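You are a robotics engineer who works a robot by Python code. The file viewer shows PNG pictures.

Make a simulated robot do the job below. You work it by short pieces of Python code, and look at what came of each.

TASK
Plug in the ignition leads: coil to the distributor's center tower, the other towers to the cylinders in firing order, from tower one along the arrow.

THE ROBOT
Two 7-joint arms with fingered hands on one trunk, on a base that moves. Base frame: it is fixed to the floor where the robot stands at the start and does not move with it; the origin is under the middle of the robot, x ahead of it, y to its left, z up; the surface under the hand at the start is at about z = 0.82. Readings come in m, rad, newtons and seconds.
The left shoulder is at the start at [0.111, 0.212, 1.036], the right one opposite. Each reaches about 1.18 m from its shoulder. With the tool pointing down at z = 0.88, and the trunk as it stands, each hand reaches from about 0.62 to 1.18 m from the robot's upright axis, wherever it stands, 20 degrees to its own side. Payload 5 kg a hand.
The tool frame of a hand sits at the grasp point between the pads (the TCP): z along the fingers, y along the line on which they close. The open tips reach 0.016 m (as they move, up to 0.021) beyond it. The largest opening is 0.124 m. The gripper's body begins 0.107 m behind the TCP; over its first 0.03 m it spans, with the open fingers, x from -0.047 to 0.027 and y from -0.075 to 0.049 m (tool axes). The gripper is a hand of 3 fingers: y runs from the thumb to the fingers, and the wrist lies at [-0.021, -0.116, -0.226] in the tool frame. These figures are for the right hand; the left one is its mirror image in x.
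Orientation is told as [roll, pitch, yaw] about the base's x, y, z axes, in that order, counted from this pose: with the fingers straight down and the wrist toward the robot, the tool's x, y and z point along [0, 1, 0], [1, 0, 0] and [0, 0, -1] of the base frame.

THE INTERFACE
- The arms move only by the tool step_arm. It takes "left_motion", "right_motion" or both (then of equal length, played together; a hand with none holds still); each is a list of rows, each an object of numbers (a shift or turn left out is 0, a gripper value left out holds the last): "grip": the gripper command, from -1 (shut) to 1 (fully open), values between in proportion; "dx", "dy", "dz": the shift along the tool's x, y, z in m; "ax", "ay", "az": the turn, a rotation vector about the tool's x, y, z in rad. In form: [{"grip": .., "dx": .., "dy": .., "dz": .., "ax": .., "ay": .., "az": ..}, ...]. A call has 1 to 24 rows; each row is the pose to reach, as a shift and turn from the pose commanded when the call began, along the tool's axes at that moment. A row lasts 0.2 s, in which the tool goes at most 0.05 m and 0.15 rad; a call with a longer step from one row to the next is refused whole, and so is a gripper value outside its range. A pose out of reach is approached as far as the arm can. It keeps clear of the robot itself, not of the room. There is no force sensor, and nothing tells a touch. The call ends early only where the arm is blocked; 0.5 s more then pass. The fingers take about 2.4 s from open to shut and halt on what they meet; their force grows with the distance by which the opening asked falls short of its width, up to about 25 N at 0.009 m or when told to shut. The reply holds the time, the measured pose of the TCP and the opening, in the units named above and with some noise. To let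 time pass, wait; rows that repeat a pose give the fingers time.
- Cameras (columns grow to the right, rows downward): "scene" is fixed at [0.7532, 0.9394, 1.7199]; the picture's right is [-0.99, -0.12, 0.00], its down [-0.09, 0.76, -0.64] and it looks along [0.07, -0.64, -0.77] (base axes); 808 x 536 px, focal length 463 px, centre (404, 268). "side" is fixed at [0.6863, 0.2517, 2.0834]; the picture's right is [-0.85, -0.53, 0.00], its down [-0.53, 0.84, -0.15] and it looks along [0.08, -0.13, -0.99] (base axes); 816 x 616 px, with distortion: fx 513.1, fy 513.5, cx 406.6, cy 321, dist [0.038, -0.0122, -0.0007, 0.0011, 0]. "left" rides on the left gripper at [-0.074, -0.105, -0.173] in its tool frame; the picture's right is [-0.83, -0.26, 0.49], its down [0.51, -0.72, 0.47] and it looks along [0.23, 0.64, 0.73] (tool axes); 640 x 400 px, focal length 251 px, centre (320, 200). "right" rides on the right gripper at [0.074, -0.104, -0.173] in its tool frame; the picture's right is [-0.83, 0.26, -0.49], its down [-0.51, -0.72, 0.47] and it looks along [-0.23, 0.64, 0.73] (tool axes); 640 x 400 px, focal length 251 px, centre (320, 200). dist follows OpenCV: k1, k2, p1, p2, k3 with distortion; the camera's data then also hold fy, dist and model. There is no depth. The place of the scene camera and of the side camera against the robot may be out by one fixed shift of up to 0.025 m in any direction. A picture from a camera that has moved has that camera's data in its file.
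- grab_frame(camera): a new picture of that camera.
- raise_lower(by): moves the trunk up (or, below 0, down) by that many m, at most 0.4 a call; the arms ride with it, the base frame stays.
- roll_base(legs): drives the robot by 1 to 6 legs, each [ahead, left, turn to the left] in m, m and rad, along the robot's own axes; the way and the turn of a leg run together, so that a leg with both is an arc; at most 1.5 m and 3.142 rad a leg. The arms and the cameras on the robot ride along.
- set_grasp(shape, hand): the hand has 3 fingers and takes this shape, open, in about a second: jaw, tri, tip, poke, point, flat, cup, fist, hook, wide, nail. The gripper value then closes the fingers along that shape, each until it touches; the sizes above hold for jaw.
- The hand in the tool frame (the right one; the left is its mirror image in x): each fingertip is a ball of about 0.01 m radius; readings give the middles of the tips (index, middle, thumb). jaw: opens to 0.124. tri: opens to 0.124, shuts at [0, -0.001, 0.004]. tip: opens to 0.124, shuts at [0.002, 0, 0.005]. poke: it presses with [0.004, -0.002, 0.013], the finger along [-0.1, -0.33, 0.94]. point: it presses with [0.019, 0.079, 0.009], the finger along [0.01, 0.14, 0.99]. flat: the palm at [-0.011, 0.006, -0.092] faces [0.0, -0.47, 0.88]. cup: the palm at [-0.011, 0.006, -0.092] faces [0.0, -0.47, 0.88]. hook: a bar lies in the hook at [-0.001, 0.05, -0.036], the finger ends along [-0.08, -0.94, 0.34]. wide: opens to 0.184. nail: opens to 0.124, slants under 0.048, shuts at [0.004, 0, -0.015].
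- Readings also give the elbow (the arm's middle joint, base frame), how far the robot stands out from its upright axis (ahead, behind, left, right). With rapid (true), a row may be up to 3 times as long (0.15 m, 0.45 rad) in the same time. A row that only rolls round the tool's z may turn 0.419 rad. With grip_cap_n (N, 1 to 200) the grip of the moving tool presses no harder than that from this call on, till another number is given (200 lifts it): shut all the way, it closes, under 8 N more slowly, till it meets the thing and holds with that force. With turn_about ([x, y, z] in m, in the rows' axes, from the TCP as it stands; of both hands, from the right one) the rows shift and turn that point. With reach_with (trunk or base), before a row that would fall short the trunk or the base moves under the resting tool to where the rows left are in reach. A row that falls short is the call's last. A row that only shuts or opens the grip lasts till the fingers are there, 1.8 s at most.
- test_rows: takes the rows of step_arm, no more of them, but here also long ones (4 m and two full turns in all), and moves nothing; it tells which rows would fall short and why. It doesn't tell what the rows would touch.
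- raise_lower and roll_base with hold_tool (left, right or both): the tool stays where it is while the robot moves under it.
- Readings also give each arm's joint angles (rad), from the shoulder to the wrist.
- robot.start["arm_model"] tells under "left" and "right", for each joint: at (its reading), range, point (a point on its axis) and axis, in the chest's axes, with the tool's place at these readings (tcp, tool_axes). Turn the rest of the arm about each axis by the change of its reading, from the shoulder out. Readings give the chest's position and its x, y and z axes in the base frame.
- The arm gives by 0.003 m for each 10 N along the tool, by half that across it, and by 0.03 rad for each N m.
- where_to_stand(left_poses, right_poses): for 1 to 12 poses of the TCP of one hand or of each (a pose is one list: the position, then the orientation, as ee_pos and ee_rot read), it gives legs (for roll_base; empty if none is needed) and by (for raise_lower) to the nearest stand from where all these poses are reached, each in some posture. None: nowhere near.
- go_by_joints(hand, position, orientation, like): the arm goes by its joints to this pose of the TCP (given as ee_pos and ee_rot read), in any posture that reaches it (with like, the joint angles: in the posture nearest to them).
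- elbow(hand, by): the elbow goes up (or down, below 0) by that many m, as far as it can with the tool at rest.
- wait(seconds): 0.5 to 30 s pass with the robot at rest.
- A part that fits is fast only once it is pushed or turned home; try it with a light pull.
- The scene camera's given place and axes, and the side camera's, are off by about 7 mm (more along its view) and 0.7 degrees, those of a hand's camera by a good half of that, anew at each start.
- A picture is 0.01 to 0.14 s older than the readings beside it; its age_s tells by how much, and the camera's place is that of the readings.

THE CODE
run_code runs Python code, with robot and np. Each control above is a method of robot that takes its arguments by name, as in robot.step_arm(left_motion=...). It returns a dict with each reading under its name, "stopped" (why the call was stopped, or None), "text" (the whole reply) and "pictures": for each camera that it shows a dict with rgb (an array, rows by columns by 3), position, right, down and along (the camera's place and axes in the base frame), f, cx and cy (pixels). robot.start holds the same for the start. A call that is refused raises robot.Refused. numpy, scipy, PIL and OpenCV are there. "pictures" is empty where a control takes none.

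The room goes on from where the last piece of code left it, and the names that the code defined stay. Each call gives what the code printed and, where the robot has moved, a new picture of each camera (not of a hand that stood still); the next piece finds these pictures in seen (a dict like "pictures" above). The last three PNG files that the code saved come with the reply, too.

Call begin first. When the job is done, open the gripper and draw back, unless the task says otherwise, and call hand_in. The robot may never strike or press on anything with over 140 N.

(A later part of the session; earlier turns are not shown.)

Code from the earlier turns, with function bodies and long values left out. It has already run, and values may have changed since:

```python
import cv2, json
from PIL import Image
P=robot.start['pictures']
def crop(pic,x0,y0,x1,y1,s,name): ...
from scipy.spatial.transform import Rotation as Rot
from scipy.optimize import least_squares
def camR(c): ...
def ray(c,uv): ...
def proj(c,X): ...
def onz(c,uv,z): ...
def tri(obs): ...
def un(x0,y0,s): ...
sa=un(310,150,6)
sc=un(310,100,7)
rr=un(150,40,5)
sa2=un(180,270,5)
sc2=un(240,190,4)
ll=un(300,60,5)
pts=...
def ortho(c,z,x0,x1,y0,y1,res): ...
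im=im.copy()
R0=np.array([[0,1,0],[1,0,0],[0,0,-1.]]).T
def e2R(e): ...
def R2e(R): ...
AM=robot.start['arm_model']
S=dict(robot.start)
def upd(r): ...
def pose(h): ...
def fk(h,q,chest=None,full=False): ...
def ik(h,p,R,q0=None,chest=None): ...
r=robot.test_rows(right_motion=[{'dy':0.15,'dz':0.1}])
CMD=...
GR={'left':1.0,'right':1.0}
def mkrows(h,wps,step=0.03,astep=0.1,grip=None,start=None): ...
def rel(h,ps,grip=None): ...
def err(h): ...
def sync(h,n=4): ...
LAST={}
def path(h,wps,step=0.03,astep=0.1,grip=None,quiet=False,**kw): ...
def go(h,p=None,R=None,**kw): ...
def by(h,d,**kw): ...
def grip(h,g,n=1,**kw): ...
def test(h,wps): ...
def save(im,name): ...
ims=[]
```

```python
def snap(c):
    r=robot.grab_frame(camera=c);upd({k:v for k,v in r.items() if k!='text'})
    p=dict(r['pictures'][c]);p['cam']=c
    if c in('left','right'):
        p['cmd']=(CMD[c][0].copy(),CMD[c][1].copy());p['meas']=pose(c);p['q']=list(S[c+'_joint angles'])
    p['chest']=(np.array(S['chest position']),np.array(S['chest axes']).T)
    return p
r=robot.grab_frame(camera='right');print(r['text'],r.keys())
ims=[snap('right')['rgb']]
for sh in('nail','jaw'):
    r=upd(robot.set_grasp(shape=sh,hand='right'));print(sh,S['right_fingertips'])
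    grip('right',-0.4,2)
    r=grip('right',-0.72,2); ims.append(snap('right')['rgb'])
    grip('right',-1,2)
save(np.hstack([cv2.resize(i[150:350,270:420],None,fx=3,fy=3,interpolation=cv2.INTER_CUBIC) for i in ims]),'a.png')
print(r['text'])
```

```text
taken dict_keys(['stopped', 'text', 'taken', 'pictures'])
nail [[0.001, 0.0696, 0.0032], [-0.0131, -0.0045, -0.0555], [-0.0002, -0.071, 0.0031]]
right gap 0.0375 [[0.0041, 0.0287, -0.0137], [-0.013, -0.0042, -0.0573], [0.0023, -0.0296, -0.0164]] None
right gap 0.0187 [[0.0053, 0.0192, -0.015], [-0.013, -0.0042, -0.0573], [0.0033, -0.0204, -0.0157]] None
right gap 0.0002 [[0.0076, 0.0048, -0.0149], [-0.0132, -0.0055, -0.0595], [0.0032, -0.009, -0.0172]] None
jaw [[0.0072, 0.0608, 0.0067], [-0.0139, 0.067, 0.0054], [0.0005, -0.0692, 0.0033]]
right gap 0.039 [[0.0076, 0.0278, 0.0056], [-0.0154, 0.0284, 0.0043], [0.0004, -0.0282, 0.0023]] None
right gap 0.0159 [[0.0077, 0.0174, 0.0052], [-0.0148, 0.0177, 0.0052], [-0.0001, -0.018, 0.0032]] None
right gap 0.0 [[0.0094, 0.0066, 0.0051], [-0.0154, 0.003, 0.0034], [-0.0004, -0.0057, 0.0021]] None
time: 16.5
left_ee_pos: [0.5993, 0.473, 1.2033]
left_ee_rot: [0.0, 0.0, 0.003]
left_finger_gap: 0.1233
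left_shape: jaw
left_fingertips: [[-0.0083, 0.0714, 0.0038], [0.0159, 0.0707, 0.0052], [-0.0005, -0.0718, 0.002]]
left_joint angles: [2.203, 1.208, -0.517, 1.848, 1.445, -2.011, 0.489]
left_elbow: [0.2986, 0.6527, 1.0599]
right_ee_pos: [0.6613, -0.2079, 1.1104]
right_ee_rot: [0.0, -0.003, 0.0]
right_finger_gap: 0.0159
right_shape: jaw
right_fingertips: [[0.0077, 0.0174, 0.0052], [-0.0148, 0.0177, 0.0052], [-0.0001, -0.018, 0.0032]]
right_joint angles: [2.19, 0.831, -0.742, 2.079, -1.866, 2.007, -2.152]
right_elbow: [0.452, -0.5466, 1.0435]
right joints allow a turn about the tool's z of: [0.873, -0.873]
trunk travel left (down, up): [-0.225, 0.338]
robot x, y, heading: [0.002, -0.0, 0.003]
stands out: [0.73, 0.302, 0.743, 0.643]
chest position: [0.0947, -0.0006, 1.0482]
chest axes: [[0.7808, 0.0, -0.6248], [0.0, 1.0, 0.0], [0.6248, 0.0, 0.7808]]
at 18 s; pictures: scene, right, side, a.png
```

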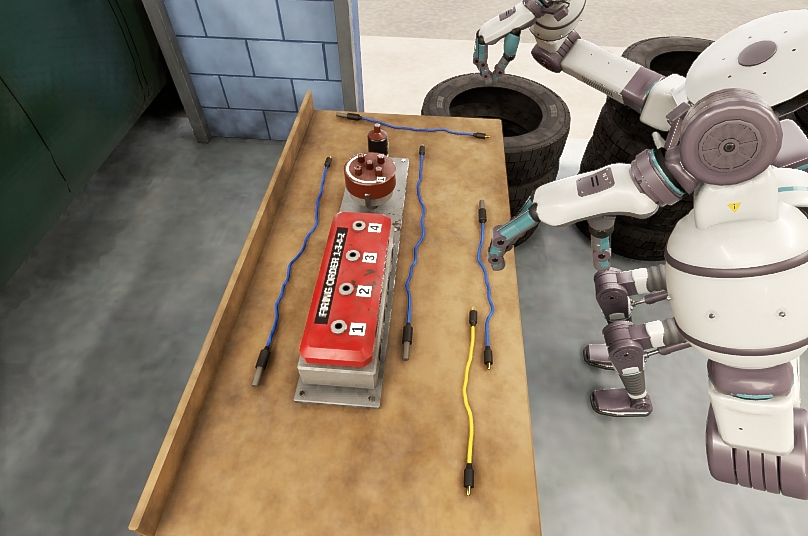

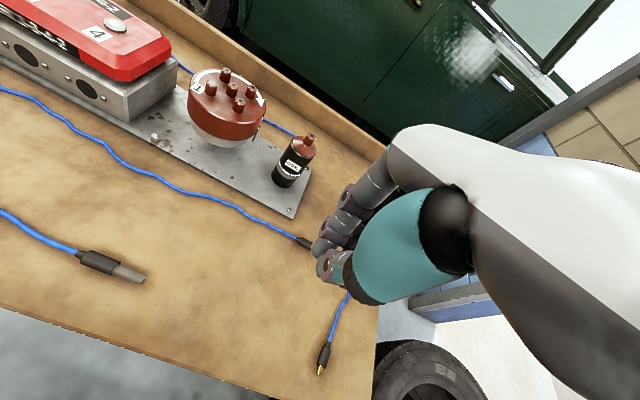

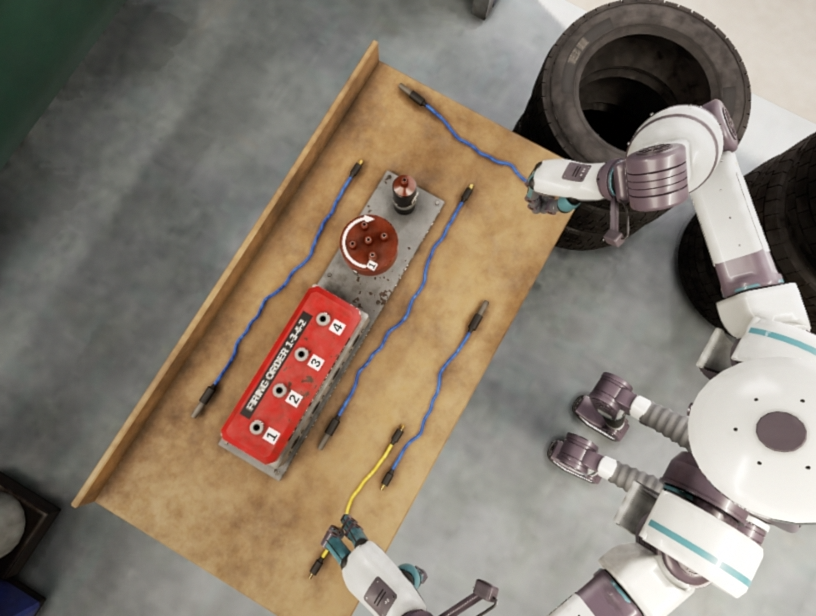

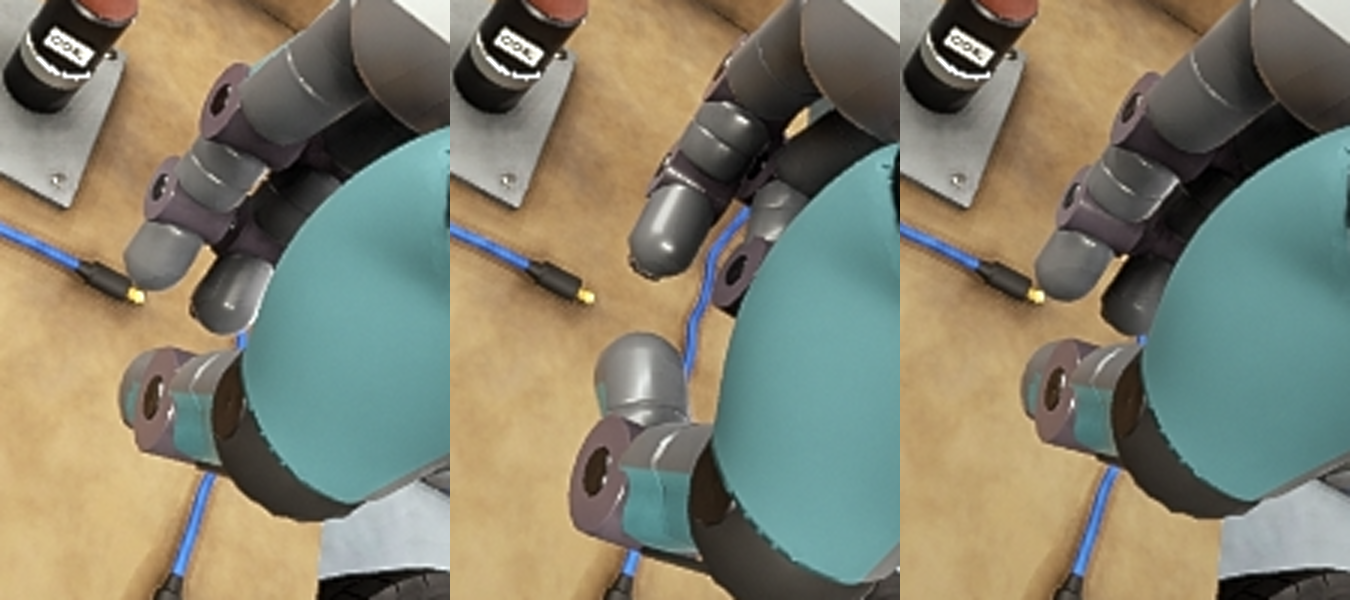

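```python
upd(robot.set_grasp(shape='tri',hand='right'));upd(robot.set_grasp(shape='tri',hand='left'))
grip('right',-0.3,2);grip('left',-0.3,2)
V=[]
test('right',[(np.array([0.85,-0.15,1.10]),e2R([0,-0.2,0]))])
go('right',[0.85,-0.15,1.10],e2R([0,-0.2,0]));V.append(snap('right'))
go('right',[0.95,-0.17,1.07],e2R([0,0,0]));V.append(snap('right'))
go('right',[0.95,-0.1,1.06],e2R([0.3,0,0.3]));V.append(snap('right'))
save(np.vstack([v['rgb'] for v in V]),'a.png')
for v in V: print(v['position'],v['cmd'][0],v['meas'][0],v['chest'][0])
```

```text
right gap 0.043 [[0.0116, 0.0312, 0.0046], [-0.0138, 0.031, 0.0043], [-0.0001, -0.0324, 0.0045]] None
left gap 0.0443 [[-0.0122, 0.0319, 0.0048], [0.0125, 0.0311, 0.0048], [0.0006, -0.0327, 0.0029]] None
every row is in reach
right fingertips at the last pose, as now bent (base frame): [[0.882, -0.138, 1.102], [0.882, -0.163, 1.102], [0.819, -0.15, 1.09]]
right at [ 0.8482 -0.1497  1.0986] err mm [-1.8  0.3 -1.4] rad [-0.005  0.004  0.   ] gap 0.0429 q [2.29, 0.703, -1.056, 1.777, -2.154, 1.628, -2.243]
right at [ 0.9498 -0.1669  1.0703] err mm [-0.2  3.1  0.3] rad [ 0.002 -0.    -0.   ] gap 0.0429 q [2.314, 0.55, -1.1, 1.328, -2.073, 1.581, -2.484]
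right at [ 0.9522 -0.0973  1.0623] err mm [2.2 2.7 2.3] rad [-0.005 -0.003 -0.001] gap 0.0429 q [2.215, 0.504, -0.953, 1.237, -1.813, 1.424, -2.686]
[ 0.7107 -0.0743  1.2482] [ 0.85 -0.15  1.1 ] [ 0.8482 -0.1497  1.0986] [ 0.0939 -0.0005  1.0504]
[ 0.8455 -0.0927  1.2427] [ 0.95 -0.17  1.07] [ 0.9498 -0.1669  1.0703] [ 0.0937 -0.0007  1.0504]
[ 0.8474 -0.1089  1.2473] [ 0.95 -0.1   1.06] [ 0.9522 -0.0973  1.0623] [ 0.0939 -0.0006  1.0504]
at 29 s; pictures: scene, right, left, side, a.png
```

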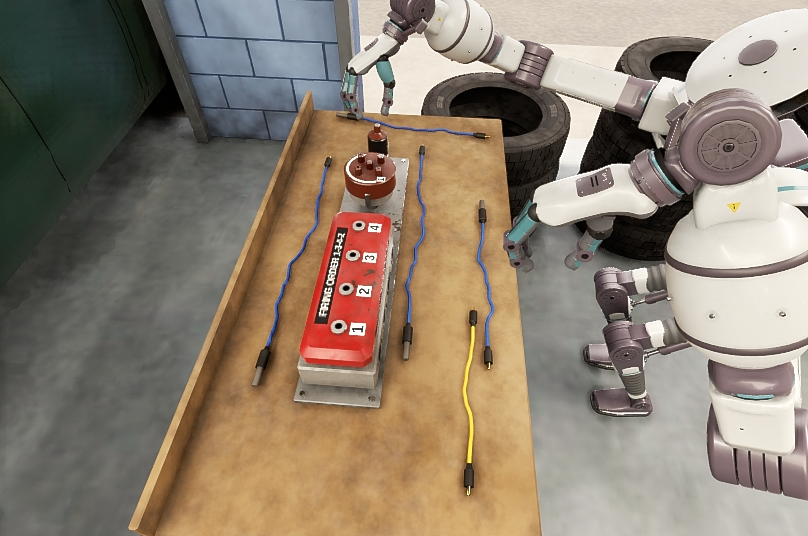

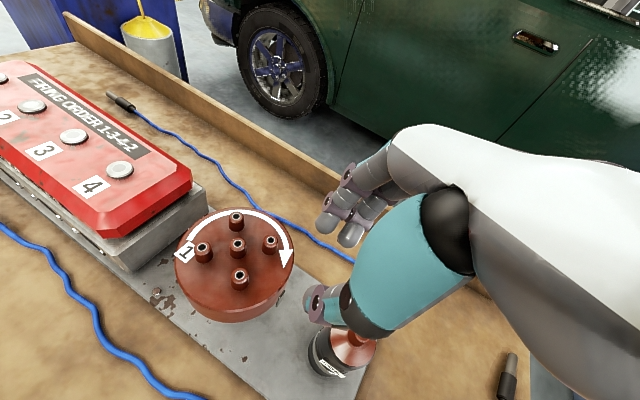

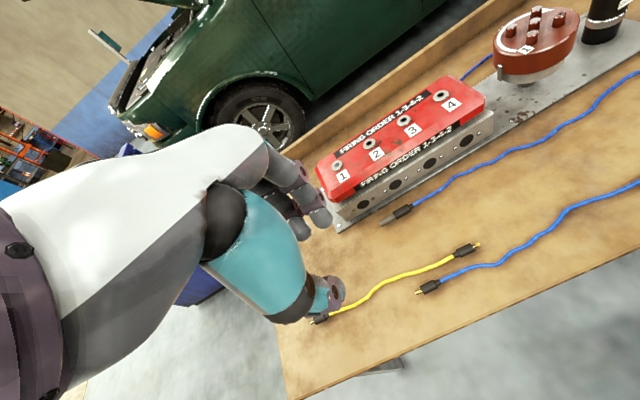

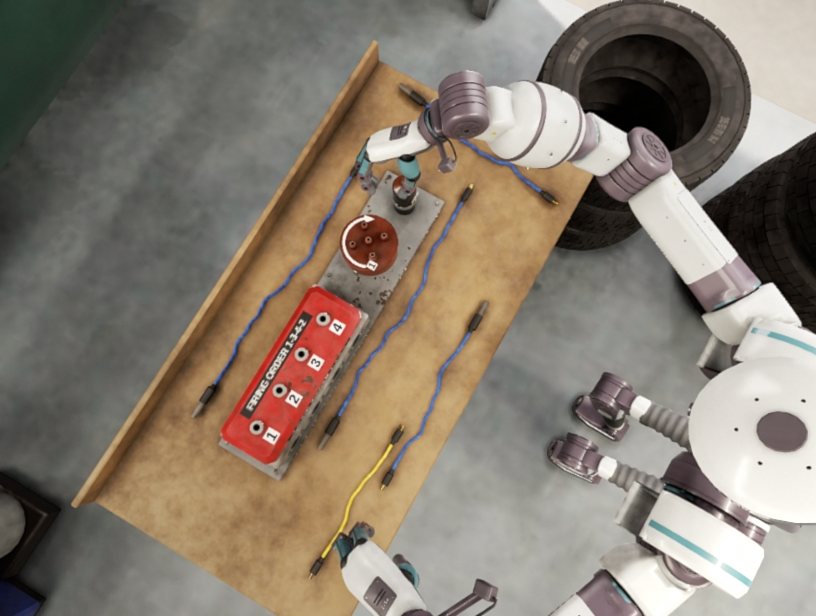

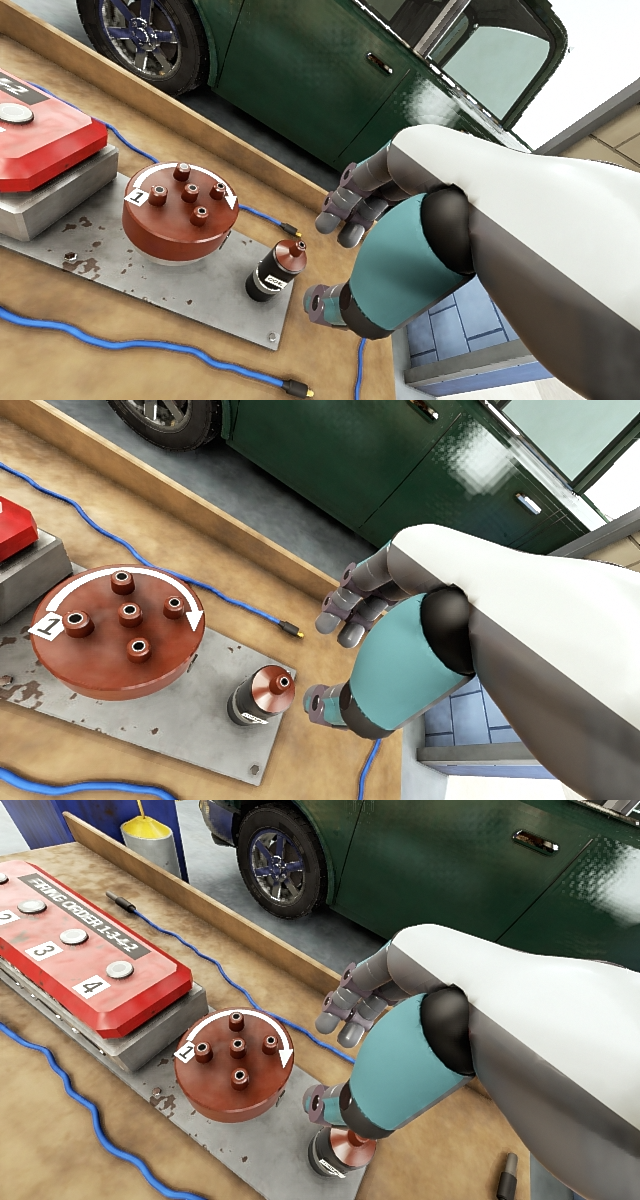

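```python
def show(h):
    e=err(h);p,R=fk(h,S[h+'_joint angles'])
    print(S['time'],'meas-cmd',np.round(e[0]*1000,1),np.round(e[1],4),'fk-cmd',np.round((p-CMD[h][0])*1000,1),np.round(Rot.from_matrix(R@CMD[h][1].T).as_rotvec(),4),S['chest position'])
show('right')
for i in range(3):
    upd(robot.wait(seconds=0.7));show('right');v=snap('right');print(v['position'])
for i in range(3):
    upd(robot.step_arm(right_motion=[{}]*2));show('right')
for d in ([0,0,0.004],[0,0,-0.004],[0.003,0,0],[-0.003,0,0],[0,0.002,0],[0,-0.002,0]):
    by('right',d,quiet=True);show('right')
    upd(robot.wait(seconds=0.7));show('right')
```

```text
29.2 meas-cmd [2.2 2.7 2.3] [-0.0054 -0.0027 -0.001 ] fk-cmd [1.6 1.6 1.9] [-0.0047 -0.0032 -0.0019] [0.0939, -0.0006, 1.0504]
29.9 meas-cmd [2.2 1.  2.6] [ 0.0009 -0.0029 -0.004 ] fk-cmd [1.4 0.7 1.9] [ 0.0013 -0.0017 -0.0038] [0.0937, -0.0007, 1.0504]
[ 0.8463 -0.1107  1.2481]
30.6 meas-cmd [2.3 1.  2.5] [ 0.0009 -0.0029 -0.004 ] fk-cmd [1.6 0.7 1.8] [ 0.0013 -0.0016 -0.0038] [0.0938, -0.0007, 1.0504]
[ 0.8464 -0.1106  1.248 ]
31.3 meas-cmd [2.3 1.  2.5] [ 0.0009 -0.0029 -0.004 ] fk-cmd [1.6 0.7 1.8] [ 0.0013 -0.0016 -0.0038] [0.0938, -0.0007, 1.0504]
[ 0.8464 -0.1106  1.248 ]
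32.5 meas-cmd [ 0.7 -0.2  1.2] [ 0.0009 -0.0029 -0.004 ] fk-cmd [-0.1 -0.8  2.4] [-0.0011 -0.0027 -0.0036] [0.0937, -0.0007, 1.0504]
32.9 meas-cmd [ 0.8 -0.4  1. ] [ 0.0009 -0.0029 -0.004 ] fk-cmd [ 0.1 -0.9  3.3] [ 0.0007 -0.0036 -0.0037] [0.0938, -0.0007, 1.0504]
33.4 meas-cmd [ 0.8 -0.4  1. ] [ 0.0009 -0.0029 -0.004 ] fk-cmd [ 0.1 -0.9  3.3] [ 0.0007 -0.0036 -0.0037] [0.0938, -0.0007, 1.0504]
33.9 meas-cmd [-0.4  0.4  0.3] [ 0.0009 -0.0029 -0.004 ] fk-cmd [ 0.1 -0.4  2.1] [ 0.0018 -0.0031 -0.0039] [0.0937, -0.0006, 1.0504]
34.6 meas-cmd [-0.4  0.4  0.2] [ 0.0009 -0.0029 -0.004 ] fk-cmd [ 0.  -0.5  2. ] [ 0.0019 -0.003  -0.0039] [0.0937, -0.0007, 1.0504]
35.3 meas-cmd [0.5 0.5 1.4] [ 0.0009 -0.0029 -0.004 ] fk-cmd [-1.7  0.9  1.6] [-0.001  -0.0026 -0.002 ] [0.0938, -0.0006, 1.0504]
36.0 meas-cmd [0.4 0.3 1.4] [ 0.0009 -0.0029 -0.004 ] fk-cmd [-1.2  0.2  1.3] [-0.0004 -0.0016 -0.0036] [0.0937, -0.0007, 1.0504]
36.4 meas-cmd [-0.4  0.9  1.1] [ 0.0009 -0.0029 -0.004 ] fk-cmd [-0.5 -0.3  1.3] [ 0.0009 -0.0007 -0.0048] [0.0939, -0.0006, 1.0504]
37.1 meas-cmd [-0.7  1.2  1.3] [ 0.0009 -0.0029 -0.004 ] fk-cmd [-1.2  0.3  1.6] [ 0.0005 -0.0019 -0.0031] [0.0938, -0.0007, 1.0504]
37.7 meas-cmd [-0.4  1.2  0. ] [ 0.0015 -0.0048 -0.004 ] fk-cmd [-0.9  0.9  1.2] [ 0.0007 -0.0043 -0.0045] [0.0937, -0.0008, 1.0504]
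38.4 meas-cmd [-0.2  1.1 -0.1] [ 0.0009 -0.0029 -0.004 ] fk-cmd [-1.3  1.2  1.1] [ 0.0014 -0.0024 -0.0035] [0.0938, -0.0007, 1.0504]
38.9 meas-cmd [-1.   0.7 -1.3] [ 0.0009 -0.0029 -0.004 ] fk-cmd [-1.  -0.2  1.2] [ 0.0012 -0.0038 -0.0043] [0.0937, -0.0007, 1.0504]
39.6 meas-cmd [-1.   0.7 -1.2] [ 0.0009 -0.0029 -0.004 ] fk-cmd [-0.9 -0.2  1.2] [ 0.0012 -0.0038 -0.0043] [0.0938, -0.0007, 1.0504]
40.1 meas-cmd [ 0.2  1.8 -0.4] [ 0.0009 -0.0029 -0.004 ] fk-cmd [-1.3  1.2  1.1] [ 0.0014 -0.0024 -0.0035] [0.0938, -0.0007, 1.0504]
40.8 meas-cmd [ 0.2  1.8 -0.4] [ 0.0009 -0.0029 -0.004 ] fk-cmd [-1.4  1.2  1.1] [ 0.0014 -0.0024 -0.0035] [0.0937, -0.0007, 1.0504]
at 41 s; pictures: scene, side
```

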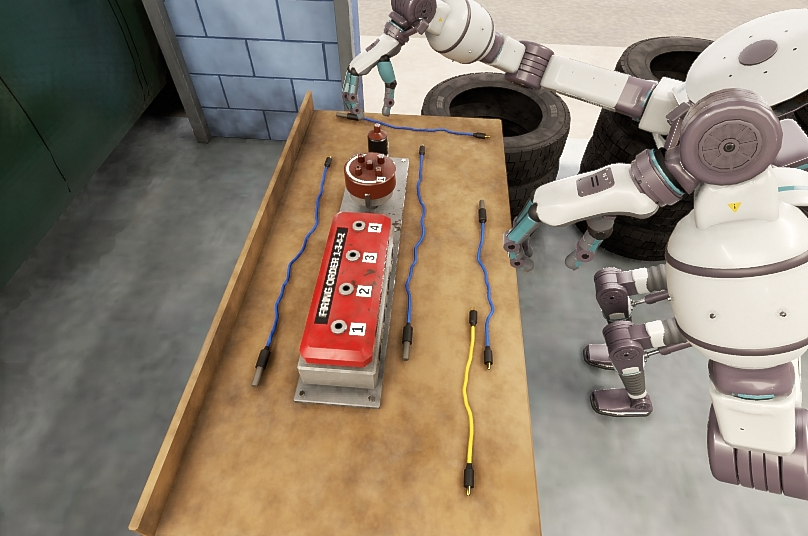

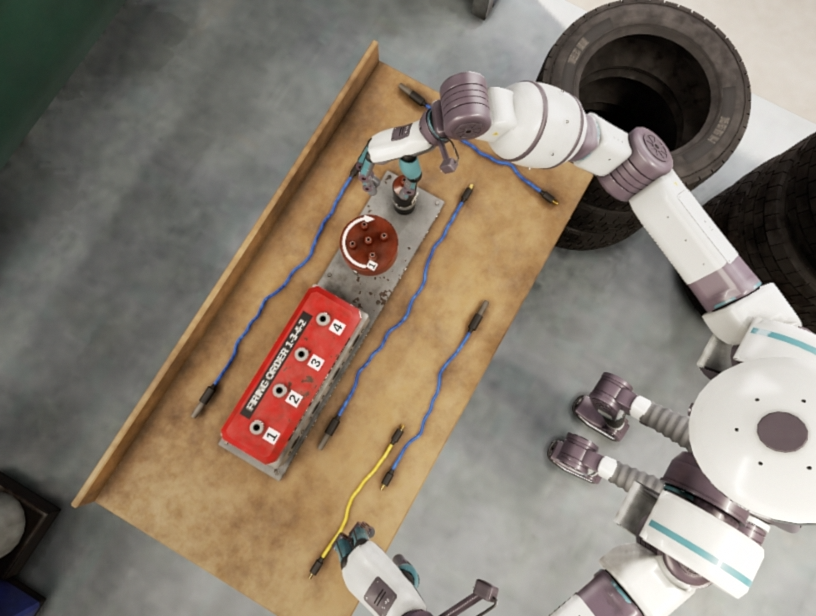

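```python
def path(h,wps,step=0.03,astep=0.1,grip=None,quiet=False,settle=4,**kw):
    rows=mkrows(h,wps,step,astep);rows+= [rows[-1]]*settle
    for i in range(0,len(rows),24):
        ch=rows[i:i+24]
        r=upd(robot.step_arm(**{h+'_motion':rel(h,ch,grip)},**kw))
        CMD[h]=ch[-1]
        if grip is not None:GR[h]=grip
        if r['stopped']:
            print('STOPPED',r['stopped']);print(r['text']);CMD[h]=pose(h);return False
    e=err(h)
    if not quiet:print(h,'at',pose(h)[0],'err mm',np.round(e[0]*1000,1),'rad',np.round(e[1],3),'gap',S[h+'_finger_gap'],'q',S[h+'_joint angles'])
    return True
V=[snap('right')]
for p,e in [([0.97,-0.04,1.07],[0,0.15,0]),([0.88,-0.05,1.07],[0,-0.3,-0.4]),([0.92,-0.2,1.07],[0.4,-0.2,0.4]),([0.9,0.1,1.07],[0.1,0,0.3]),([0.95,-0.2,1.07],[0,0,0])]:
    if not go('right',p,e2R(e)):break
    V.append(snap('right'))
go('right',[0.8,-0.3,1.07],e2R([0,0,0]));V.append(snap('right'))
for p,e in [([0.8,0.5,1.07],[0,0,0]),([0.95,0.52,1.06],[0,0,0]),([0.97,0.35,1.06],[0,0.15,0.2]),([0.93,0.2,1.07],[-0.3,0,-0.3]),([0.93,0.08,1.08],[-0.1,-0.1,0]),([0.88,0.3,1.07],[-0.2,-0.3,0.2])]:
    if not go('left',p,e2R(e)):break
    V.append(snap('left'))
def sheet(vs,name,n=2):
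    ims=[v['rgb'] for v in vs]
    while len(ims)%n: ims.append(ims[0]*0)
    save(np.vstack([np.hstack(ims[i:i+n]) for i in range(0,len(ims),n)]),name)
sheet(V[1:7],'a.png');sheet(V[7:],'b.png')
```

```text
right at [ 0.9717 -0.0405  1.0705] err mm [ 1.7 -0.5  0.5] rad [-0.002 -0.002  0.   ] gap 0.0429 q [2.396, 0.269, -1.169, 1.014, -2.016, 1.641, -2.482]
right at [ 0.8804 -0.0503  1.069 ] err mm [ 0.4 -0.3 -1. ] rad [ 0.002 -0.003  0.001] gap 0.0429 q [2.414, 0.457, -1.34, 1.674, -2.363, 1.806, -1.754]
right at [ 0.9213 -0.1992  1.0704] err mm [1.3 0.8 0.4] rad [ 0.002 -0.     0.   ] gap 0.0429 q [2.168, 0.778, -0.974, 1.384, -1.52, 1.187, -2.883]
right at [0.8988 0.102  1.0709] err mm [-1.2  2.   0.9] rad [-0.001  0.001 -0.001] gap 0.0429 q [2.421, 0.286, -1.264, 1.307, -1.866, 1.414, -2.389]
right at [ 0.9502 -0.2016  1.0719] err mm [ 0.2 -1.6  1.9] rad [-0.005  0.     0.   ] gap 0.0429 q [2.433, 0.628, -1.292, 1.326, -1.93, 1.482, -2.48]
right at [ 0.7981 -0.3037  1.071 ] err mm [-1.9 -3.7  1. ] rad [-0.005 -0.002 -0.   ] gap 0.0429 q [2.414, 0.991, -1.227, 1.772, -1.836, 1.56, -2.407]
left at [0.8027 0.4986 1.0712] err mm [ 2.7 -1.4  1.2] rad [0.    0.    0.003] gap 0.0442 q [2.093, 1.101, -0.778, 1.567, 1.241, -1.621, 0.321]
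left at [0.9498 0.5226 1.06  ] err mm [-0.2  2.6  0. ] rad [0.    0.    0.003] gap 0.0442 q [2.217, 0.82, -0.846, 1.042, 1.096, -1.51, 0.072]
left at [0.9704 0.3507 1.0568] err mm [ 0.4  0.7 -3.2] rad [ 0.001  0.001 -0.002] gap 0.0442 q [2.264, 0.599, -0.942, 1.051, 0.977, -1.696, 0.471]
left at [0.9312 0.2023 1.0727] err mm [1.2 2.3 2.7] rad [ 0.003 -0.002  0.002] gap 0.0442 q [2.117, 0.59, -0.738, 1.271, 1.288, -1.553, 0.335]
left at [0.9302 0.0799 1.0823] err mm [ 0.2 -0.1  2.3] rad [-0.005  0.    -0.005] gap 0.0442 q [2.197, 0.466, -0.935, 1.464, 0.923, -1.606, 0.799]
left at [0.8789 0.2996 1.07  ] err mm [-1.1 -0.4  0. ] rad [-0.001  0.001  0.001] gap 0.0442 q [2.0, 0.901, -0.782, 1.796, 0.887, -1.445, 0.89]
at 70 s; pictures: scene, right, left, side, a.png, b.png
```

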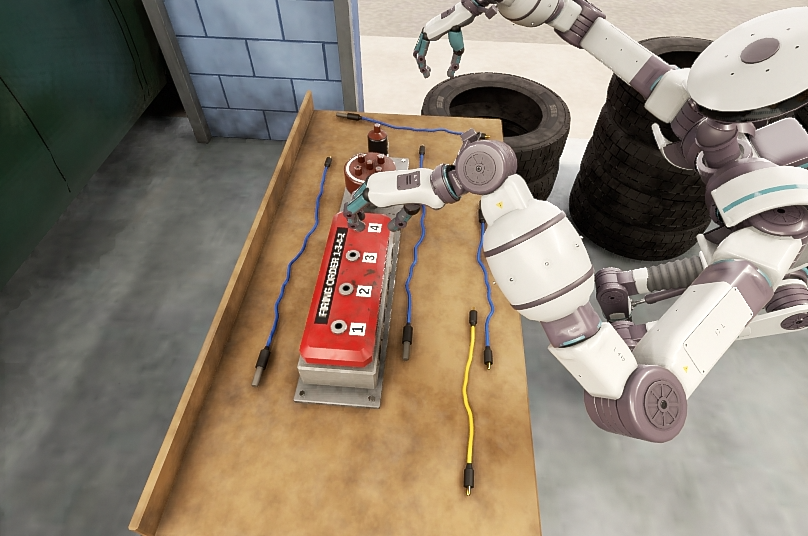

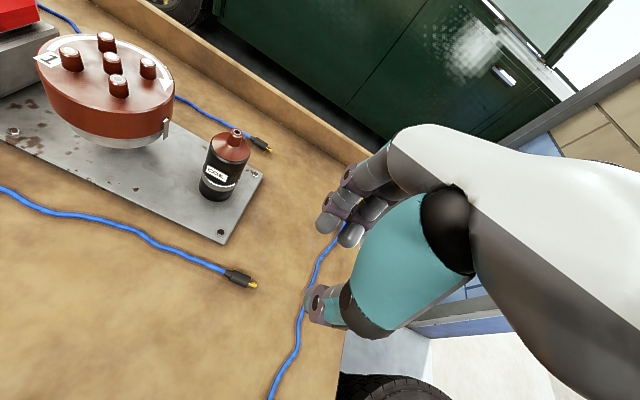

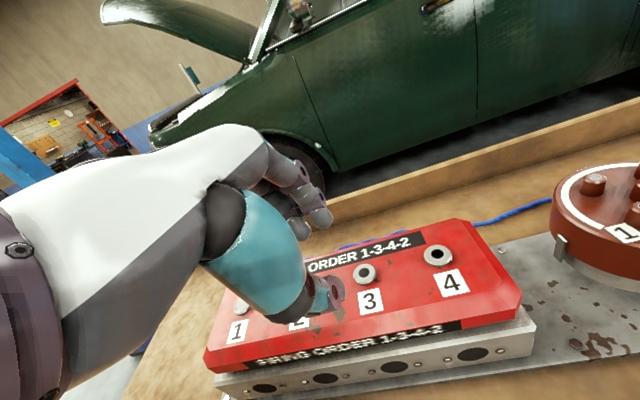

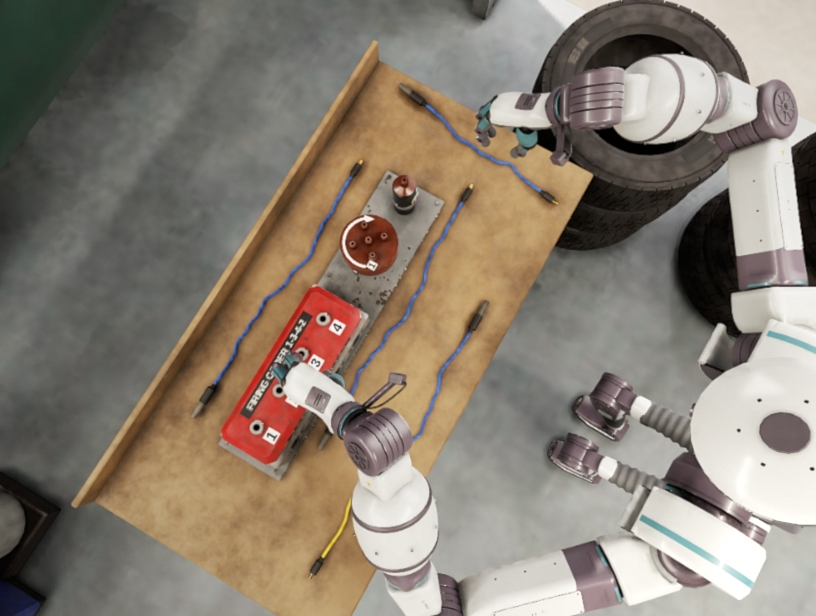

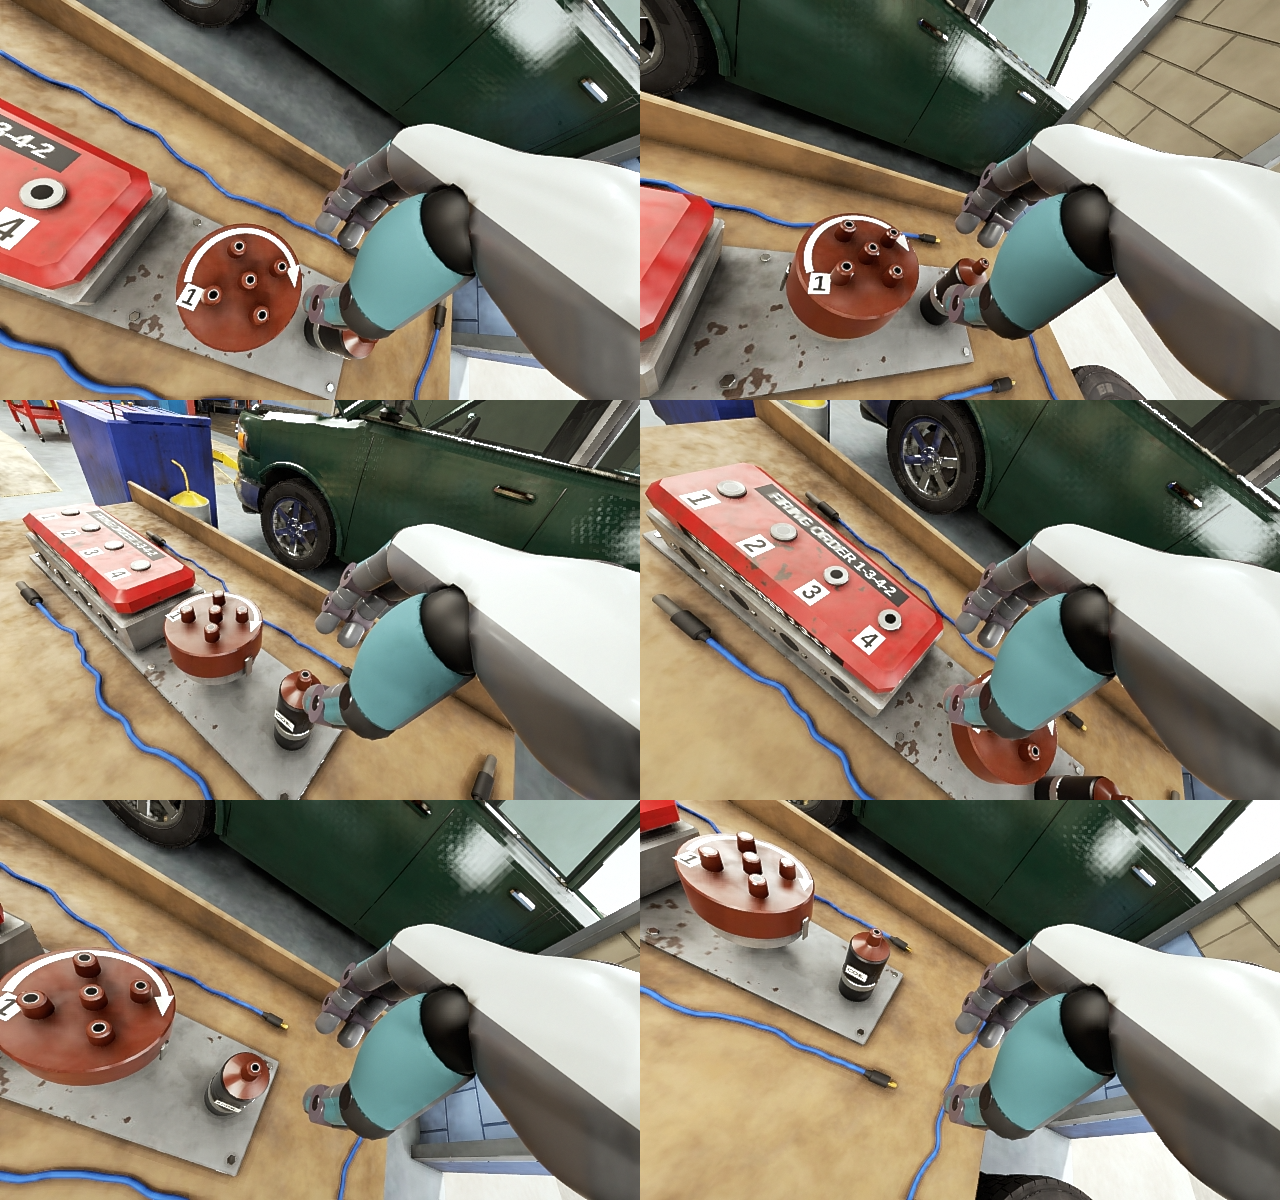

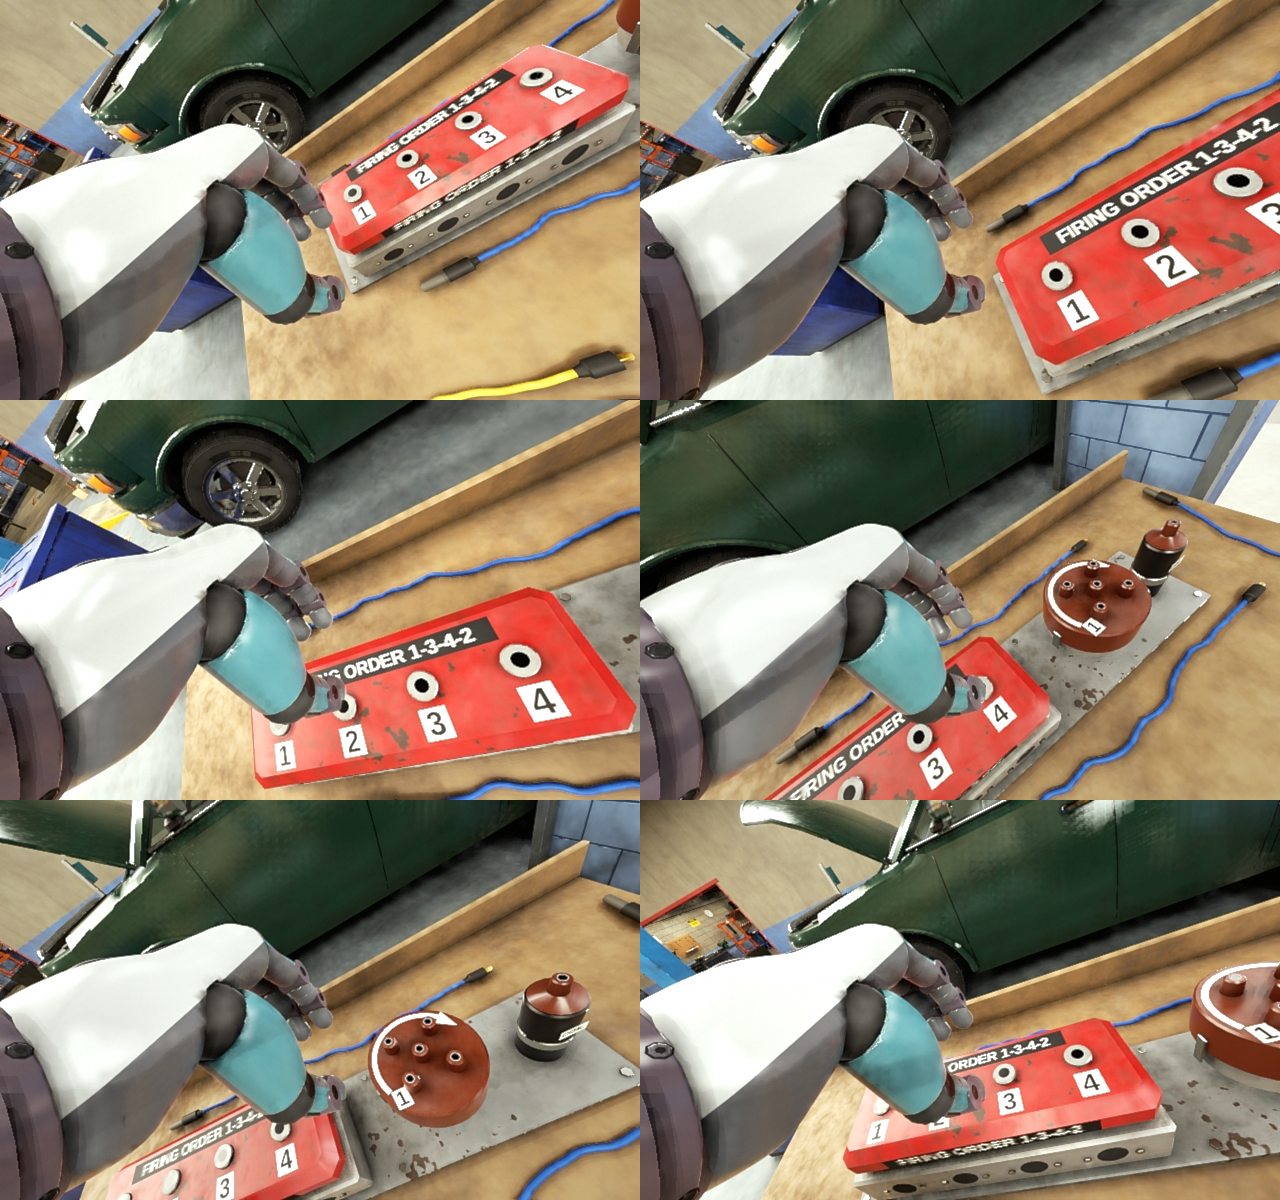

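```python
for k in('scene','side'):
    v=dict(P[k]);v['cam']=k;V.append(v)
H={k:tri([(P[c],np.array(uv)) for c,uv in o])[0] for k,o in pts.items() if k[0] in 'TC'}
for k in H: H[k][2]-=0.004 if k[0]=='T' or k=='CO' else 0.0
def dark(v,X,rad,search):
    uv=proj(v,X);Hh,W=v['rgb'].shape[:2]
    dep=(X-v['position'])@camR(v)[:,2]
    if dep<0.05 or not(12<uv[0]<W-12 and 12<uv[1]<Hh-12):return None
    rp=rad*v['f']/dep;s=6;w=int(search+2.5*rp+2)
    M=np.array([[1/s,0,uv[0]-w],[0,1/s,uv[1]-w]])
    im=cv2.warpAffine(v['rgb'],M,(2*w*s,2*w*s),flags=cv2.INTER_CUBIC|cv2.WARP_INVERSE_MAP)
    g=im.max(2).astype(np.float32)
    d=cv2.GaussianBlur(g,(0,0),rp*s*0.45)-cv2.GaussianBlur(g,(0,0),rp*s*1.2)
    yy,xx=np.mgrid[:2*w*s,:2*w*s];d[(xx-w*s)**2+(yy-w*s)**2>(search*s)**2]=1e9
    iy,ix=np.unravel_index(d.argmin(),d.shape);con=-d.min()
    near=(xx-ix)**2+(yy-iy)**2<(rp*s*1.7)**2
    lo=g[iy,ix];hi=np.percentile(g[near],75)
    m=((g<lo+0.5*(hi-lo))&near).astype(np.uint8)
    n,lab=cv2.connectedComponents(m);m=lab==lab[iy,ix]
    c=np.array([xx[m].mean(),yy[m].mean()]);area=m.sum()/(np.pi*(rp*s)**2)
    im=im.copy();cv2.circle(im,(int(c[0]),int(c[1])),2,(0,255,0),-1)
    return uv-w+c/s,con,area,cv2.resize(im,(90,90))
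OBS=[];tiles=np.zeros((90*len(V),900,3),np.uint8)
for i,v in enumerate(V):
    for j,k in enumerate(H):
        r=dark(v,H[k],0.0032 if (k[0]=='T' or k=='CO') else 0.007,6)
        if r is None:continue
        ok=r[1]>12 and 0.25<r[2]<1.6
        t=r[3]
        cv2.putText(t,f'{i}{k}',(0,12),0,0.4,(0,255,0) if ok else (0,0,255),1)
        tiles[90*i:90*i+90,90*j:90*j+90]=t
        if ok:OBS.append((i,k,r[0]))
save(tiles,'a.png')
```

```text
at 70 s; pictures: a.png
```

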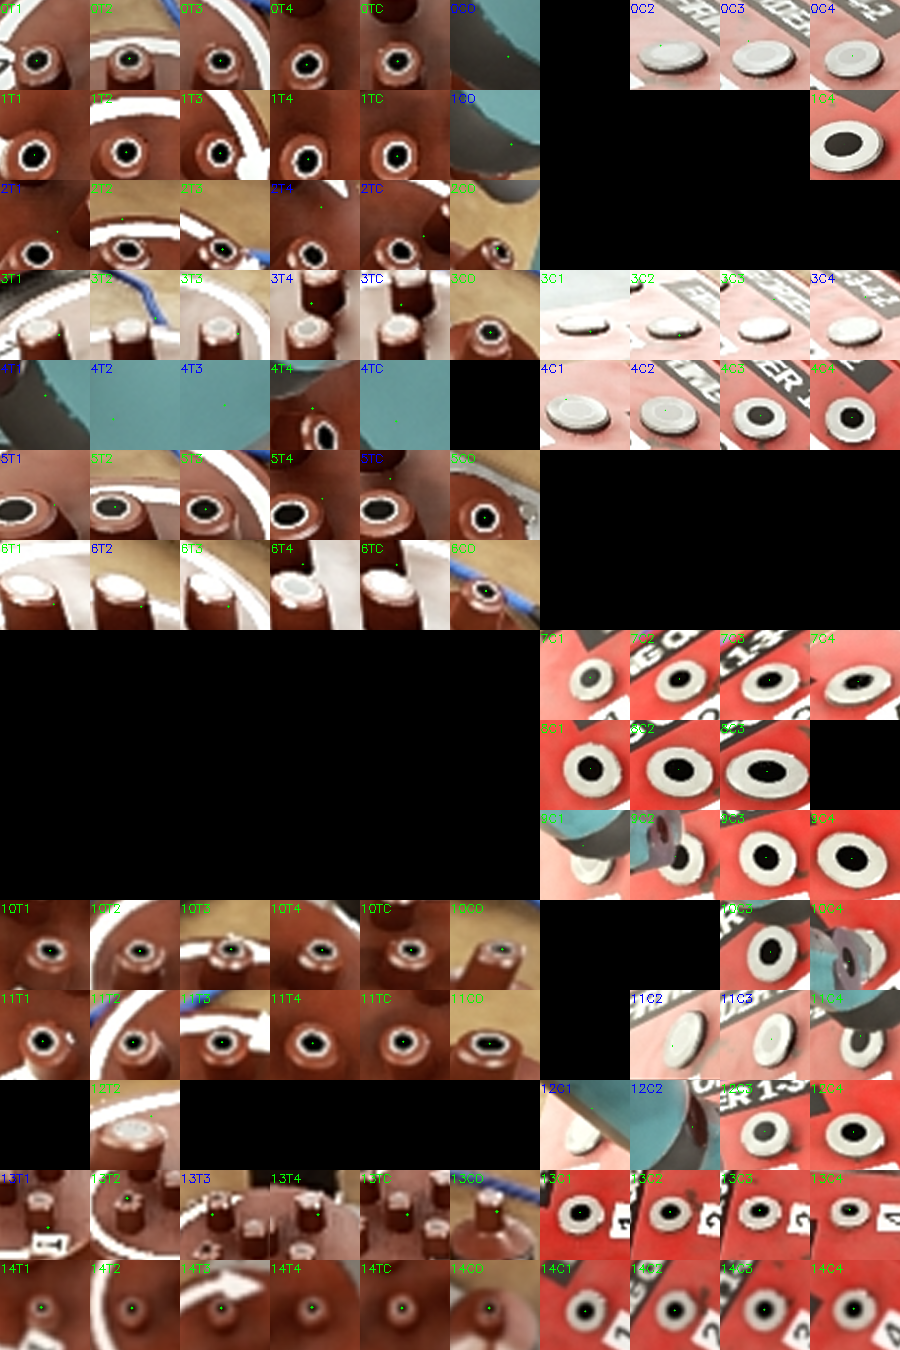

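```python
good={0:'T1 T2 T3 T4 TC',1:'T1 T2 T3 T4 TC C4',2:'T1 T2 T3 T4 TC CO',3:'CO',4:'C3 C4 T4',5:'T1 T2 T3 T4 TC CO',6:'CO',7:'C1 C2 C3 C4',8:'C1 C2 C3',9:'C3 C4',10:'T1 T2 T3 T4 TC CO C3',11:'T1 T2 T3 T4 TC CO',12:'C3 C4',13:'C1 C2 C3 C4 T2',14:'T1 T2 T3 T4 TC CO C1 C2 C3 C4'}
first=lambda i,k: k in good[i].split() and not (i==2 and k in 'T1 T2 T4 TC') and not(i==4 and k=='T4') and not (i==5 and k in 'T1 T4 TC')
OBS=[o for o in OBS if first(o[0],o[1])]
for c,names in(('scene',['T1','T3','T4','TC','CO']),):
    for k in names: OBS.append((13,k,np.array(pts[k][1][1])))
CAL={c:np.zeros(6) for c in('left','right','scene','side')}
def corr(v,cal=None,dv=None):
    cal=CAL[v['cam']] if cal is None else cal
    R=camR(v);c=dict(v)
    R2=R@Rot.from_rotvec(cal[3:]).as_matrix();p=v['position']+R@cal[:3]
    if dv is not None:
        R2=Rot.from_rotvec(dv[3:]).as_matrix()@R2;p=p+dv[:3]
    c['position']=p;c['right'],c['down'],c['along']=R2.T;return c
def BA(V,OBS,H,sig=0.35):
    from scipy.sparse import lil_matrix
    ks=list(H);cams=list(CAL);n=len(V)
    x0=np.r_[np.concatenate([CAL[c] for c in cams]),np.zeros(6*n),np.concatenate([H[k] for k in ks])]
    byv={}
    for i,k,uv in OBS:byv.setdefault(i,[]).append((ks.index(k),uv))
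    def f(x):
        cal=x[:24].reshape(4,6);dv=x[24:24+6*n].reshape(n,6);X=x[24+6*n:].reshape(-1,3);r=[]
        for i,l in byv.items():
            c=corr(V[i],cal[cams.index(V[i]['cam'])],dv[i])
            r.append(((proj(c,X[[a for a,b in l]])-np.array([b for a,b in l]))/sig).ravel())
        for j,c in enumerate(cams): r.append(cal[j]/(np.array([.004]*3+[.007]*3) if j<2 else np.array([.02]*3+[.012]*3)))
        for i in range(n): r.append(dv[i]/(np.array([.0007]*3+[.0025]*3) if V[i]['cam'] in('left','right') else 1e-5))
        return np.concatenate(r)
    s=least_squares(f,x0,loss='soft_l1',f_scale=2,x_scale=0.001,max_nfev=30)
    x=s.x;cov=np.linalg.inv(s.jac.T@s.jac);sd=np.sqrt(np.diag(cov))
    for j,c in enumerate(cams):CAL[c]=x[6*j:6*j+6];print(c,CAL[c],sd[6*j:6*j+6])
    for j,k in enumerate(ks):
        H[k]=x[24+6*n+3*j:27+6*n+3*j]
        if j<12:print(k,H[k],sd[24+6*n+3*j:27+6*n+3*j])
    m=2*len(OBS);print('rms px',np.sqrt(np.mean(s.fun[:m]**2))*sig,'max',np.abs(s.fun[:m]).max()*sig)
    return x[24:24+6*n].reshape(n,6)
DV=BA(V,OBS,H)
OBS=[o for o in OBS if o[0]==13 and o[1] in ['T1','T3','T4','TC','CO']]
for i,v in enumerate(V):
    for k in good[i].split():
        r=dark(corr(v,None,DV[i]),H[k],0.0032 if (k[0]=='T' or k=='CO') else 0.007,2)
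        if r is not None:OBS.append((i,k,r[0]))
DV=BA(V,OBS,H);print(DV*1000)
```

```text
left [-0.0013  0.0013  0.0003 -0.0047 -0.0003  0.0013] [0.0019 0.0022 0.0014 0.0043 0.0042 0.0026]
right [-0.0053 -0.0038  0.0066  0.0022  0.     -0.0036] [0.0021 0.0024 0.0015 0.0052 0.0043 0.003 ]
scene [-0.0004  0.0041  0.0207 -0.0036  0.0053 -0.0031] [0.0083 0.0074 0.0086 0.0072 0.0083 0.0063]
side [-0.0028  0.006   0.0093  0.0026  0.0035  0.0058] [0.0104 0.0091 0.0034 0.0077 0.0092 0.0026]
T1 [0.9189 0.0221 0.9798] [0.0014 0.0017 0.0018]
T2 [0.9702 0.0237 0.9798] [0.0014 0.0017 0.0019]
T3 [ 0.9716 -0.0273  0.98  ] [0.0014 0.0017 0.0018]
T4 [ 0.9208 -0.0291  0.9798] [0.0014 0.0017 0.0018]
TC [ 0.9453 -0.0027  0.9795] [0.0014 0.0017 0.0019]
CO [ 0.9506 -0.1627  0.9804] [0.0015 0.0018 0.0019]
C1 [0.9297 0.4676 0.9537] [0.0018 0.0018 0.0027]
C2 [0.9325 0.3776 0.9545] [0.0017 0.0017 0.0024]
C3 [0.9354 0.2878 0.9551] [0.0015 0.0016 0.002 ]
C4 [0.9385 0.1978 0.9552] [0.0015 0.0016 0.0019]
rms px 0.1176099975977567 max 0.4594346891609291
left [-0.0013  0.0016  0.0001 -0.0054 -0.0006  0.0016] [0.0018 0.002  0.0014 0.0043 0.0041 0.0025]
right [-0.0048 -0.0024  0.0081  0.0053 -0.0044 -0.0015] [0.0018 0.0021 0.0013 0.0046 0.0035 0.0026]
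scene [-0.0001  0.004   0.0201 -0.0039  0.0055 -0.0033] [0.0083 0.0074 0.0086 0.0072 0.0082 0.0063]
side [-0.0026  0.0056  0.0093  0.0019  0.0036  0.0057] [0.0104 0.009  0.0034 0.0077 0.0092 0.0026]
T1 [0.9185 0.0222 0.9798] [0.0014 0.0015 0.0017]
T2 [0.9694 0.024  0.98  ] [0.0014 0.0015 0.0018]
T3 [ 0.9712 -0.0269  0.9799] [0.0014 0.0015 0.0018]
T4 [ 0.9201 -0.0287  0.98  ] [0.0014 0.0015 0.0017]
TC [ 0.9448 -0.0023  0.9798] [0.0014 0.0015 0.0017]
CO [ 0.95   -0.1623  0.9804] [0.0015 0.0016 0.0019]
C1 [0.9292 0.4679 0.9537] [0.0017 0.0016 0.0026]
C2 [0.9319 0.3778 0.9545] [0.0016 0.0015 0.0024]
C3 [0.9348 0.288  0.9551] [0.0015 0.0015 0.0019]
C4 [0.9379 0.198  0.9552] [0.0014 0.0014 0.0019]
rms px 0.09086229175212088 max 0.35059185776333385
[[-0.1531 -0.0047 -0.1842 -0.3737  0.7119  0.5063]
 [-0.425  -0.4889 -0.0395 -1.3863  1.5983 -0.1585]
 [ 0.2002  0.3128  0.5594  0.0212 -1.8873 -0.3173]
 [-0.1001 -0.0052 -0.0638 -0.084   0.4446  0.0953]
 [ 0.2639  0.2629 -0.387   1.0841 -0.2423  0.6982]
 [ 0.2186  0.0696  0.0717  0.2218 -0.8346  0.7022]
 [ 0.0226  0.0025  0.0228  0.0266 -0.1467 -0.01  ]
 [ 0.084   0.2014  0.0004  0.4959 -0.3159  1.324 ]
 [-0.1081  0.1763  0.0518  0.3436  0.3228  0.5156]
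 [-0.2227  0.152   0.1062  0.4807  0.7829  0.3094]
 [ 0.4025 -0.1757 -0.1893  0.4915 -1.1769 -0.2982]
 [-0.1798 -0.2426  0.0981 -0.6762  0.3263 -1.2024]
 [-0.0033 -0.2771  0.0086 -0.9357 -0.012  -0.7239]
 [ 0.     -0.     -0.      0.      0.     -0.    ]
 [-0.      0.     -0.     -0.      0.     -0.    ]]
at 70 s; pictures: none, as the robot has not moved
```

```python
go('left',[0.76,0.5,1.07],e2R([0,0,0]))
W=[]
for p,e in [([0.78,0.53,0.87],[0,0,0]),([0.68,0.53,0.865],[0,0,0]),([0.66,0.40,0.865],[0,0,0]),([0.72,0.46,0.87],[-0.1,-0.4,0.0])]:
    if not go('left',p,e2R(e)):break
    W.append(snap('left'))
sheet(W,'a.png')
def orth(v,z,cx,cy,wx,wy,res=0.0002):
    return ortho(corr(v),z,cx-wx,cx+wx,cy-wy,cy+wy,res)
ims=[orth(W[0],0.83,0.806,0.41,0.025,0.07),orth(W[3],0.83,0.806,0.41,0.025,0.07),orth(W[1],0.8285,0.628,0.43,0.025,0.07),orth(W[2],0.8285,0.664,0.33,0.025,0.07)]
w=min(i.shape[1] for i in ims)
save(np.vstack([i[:,:w] for i in ims]),'b.png')
```

```text
left at [0.7575 0.5004 1.0676] err mm [-2.5  0.4 -2.4] rad [-0.002 -0.     0.001] gap 0.0442 q [2.026, 1.182, -0.719, 1.682, 1.285, -1.632, 0.363]
left at [0.7816 0.5332 0.8686] err mm [ 1.6  3.2 -1.4] rad [-0.002 -0.     0.001] gap 0.0442 q [1.677, 1.299, -0.771, 1.719, 1.243, -1.232, 0.358]
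left at [0.68   0.5325 0.8638] err mm [ 0.   2.5 -1.2] rad [-0.002 -0.     0.001] gap 0.0442 q [1.538, 1.569, -0.763, 1.963, 1.344, -1.075, 0.452]
left at [0.6611 0.3988 0.8641] err mm [ 1.1 -1.2 -0.9] rad [-0.002 -0.     0.001] gap 0.0442 q [1.55, 1.424, -0.728, 2.189, 1.157, -1.272, 0.754]
left at [0.7214 0.4616 0.8706] err mm [1.4 1.6 0.6] rad [0.001 0.    0.   ] gap 0.0442 q [1.4, 1.621, -0.796, 2.119, 0.888, -0.6, 0.916]
at 80 s; pictures: scene, left, side, a.png, b.png
```

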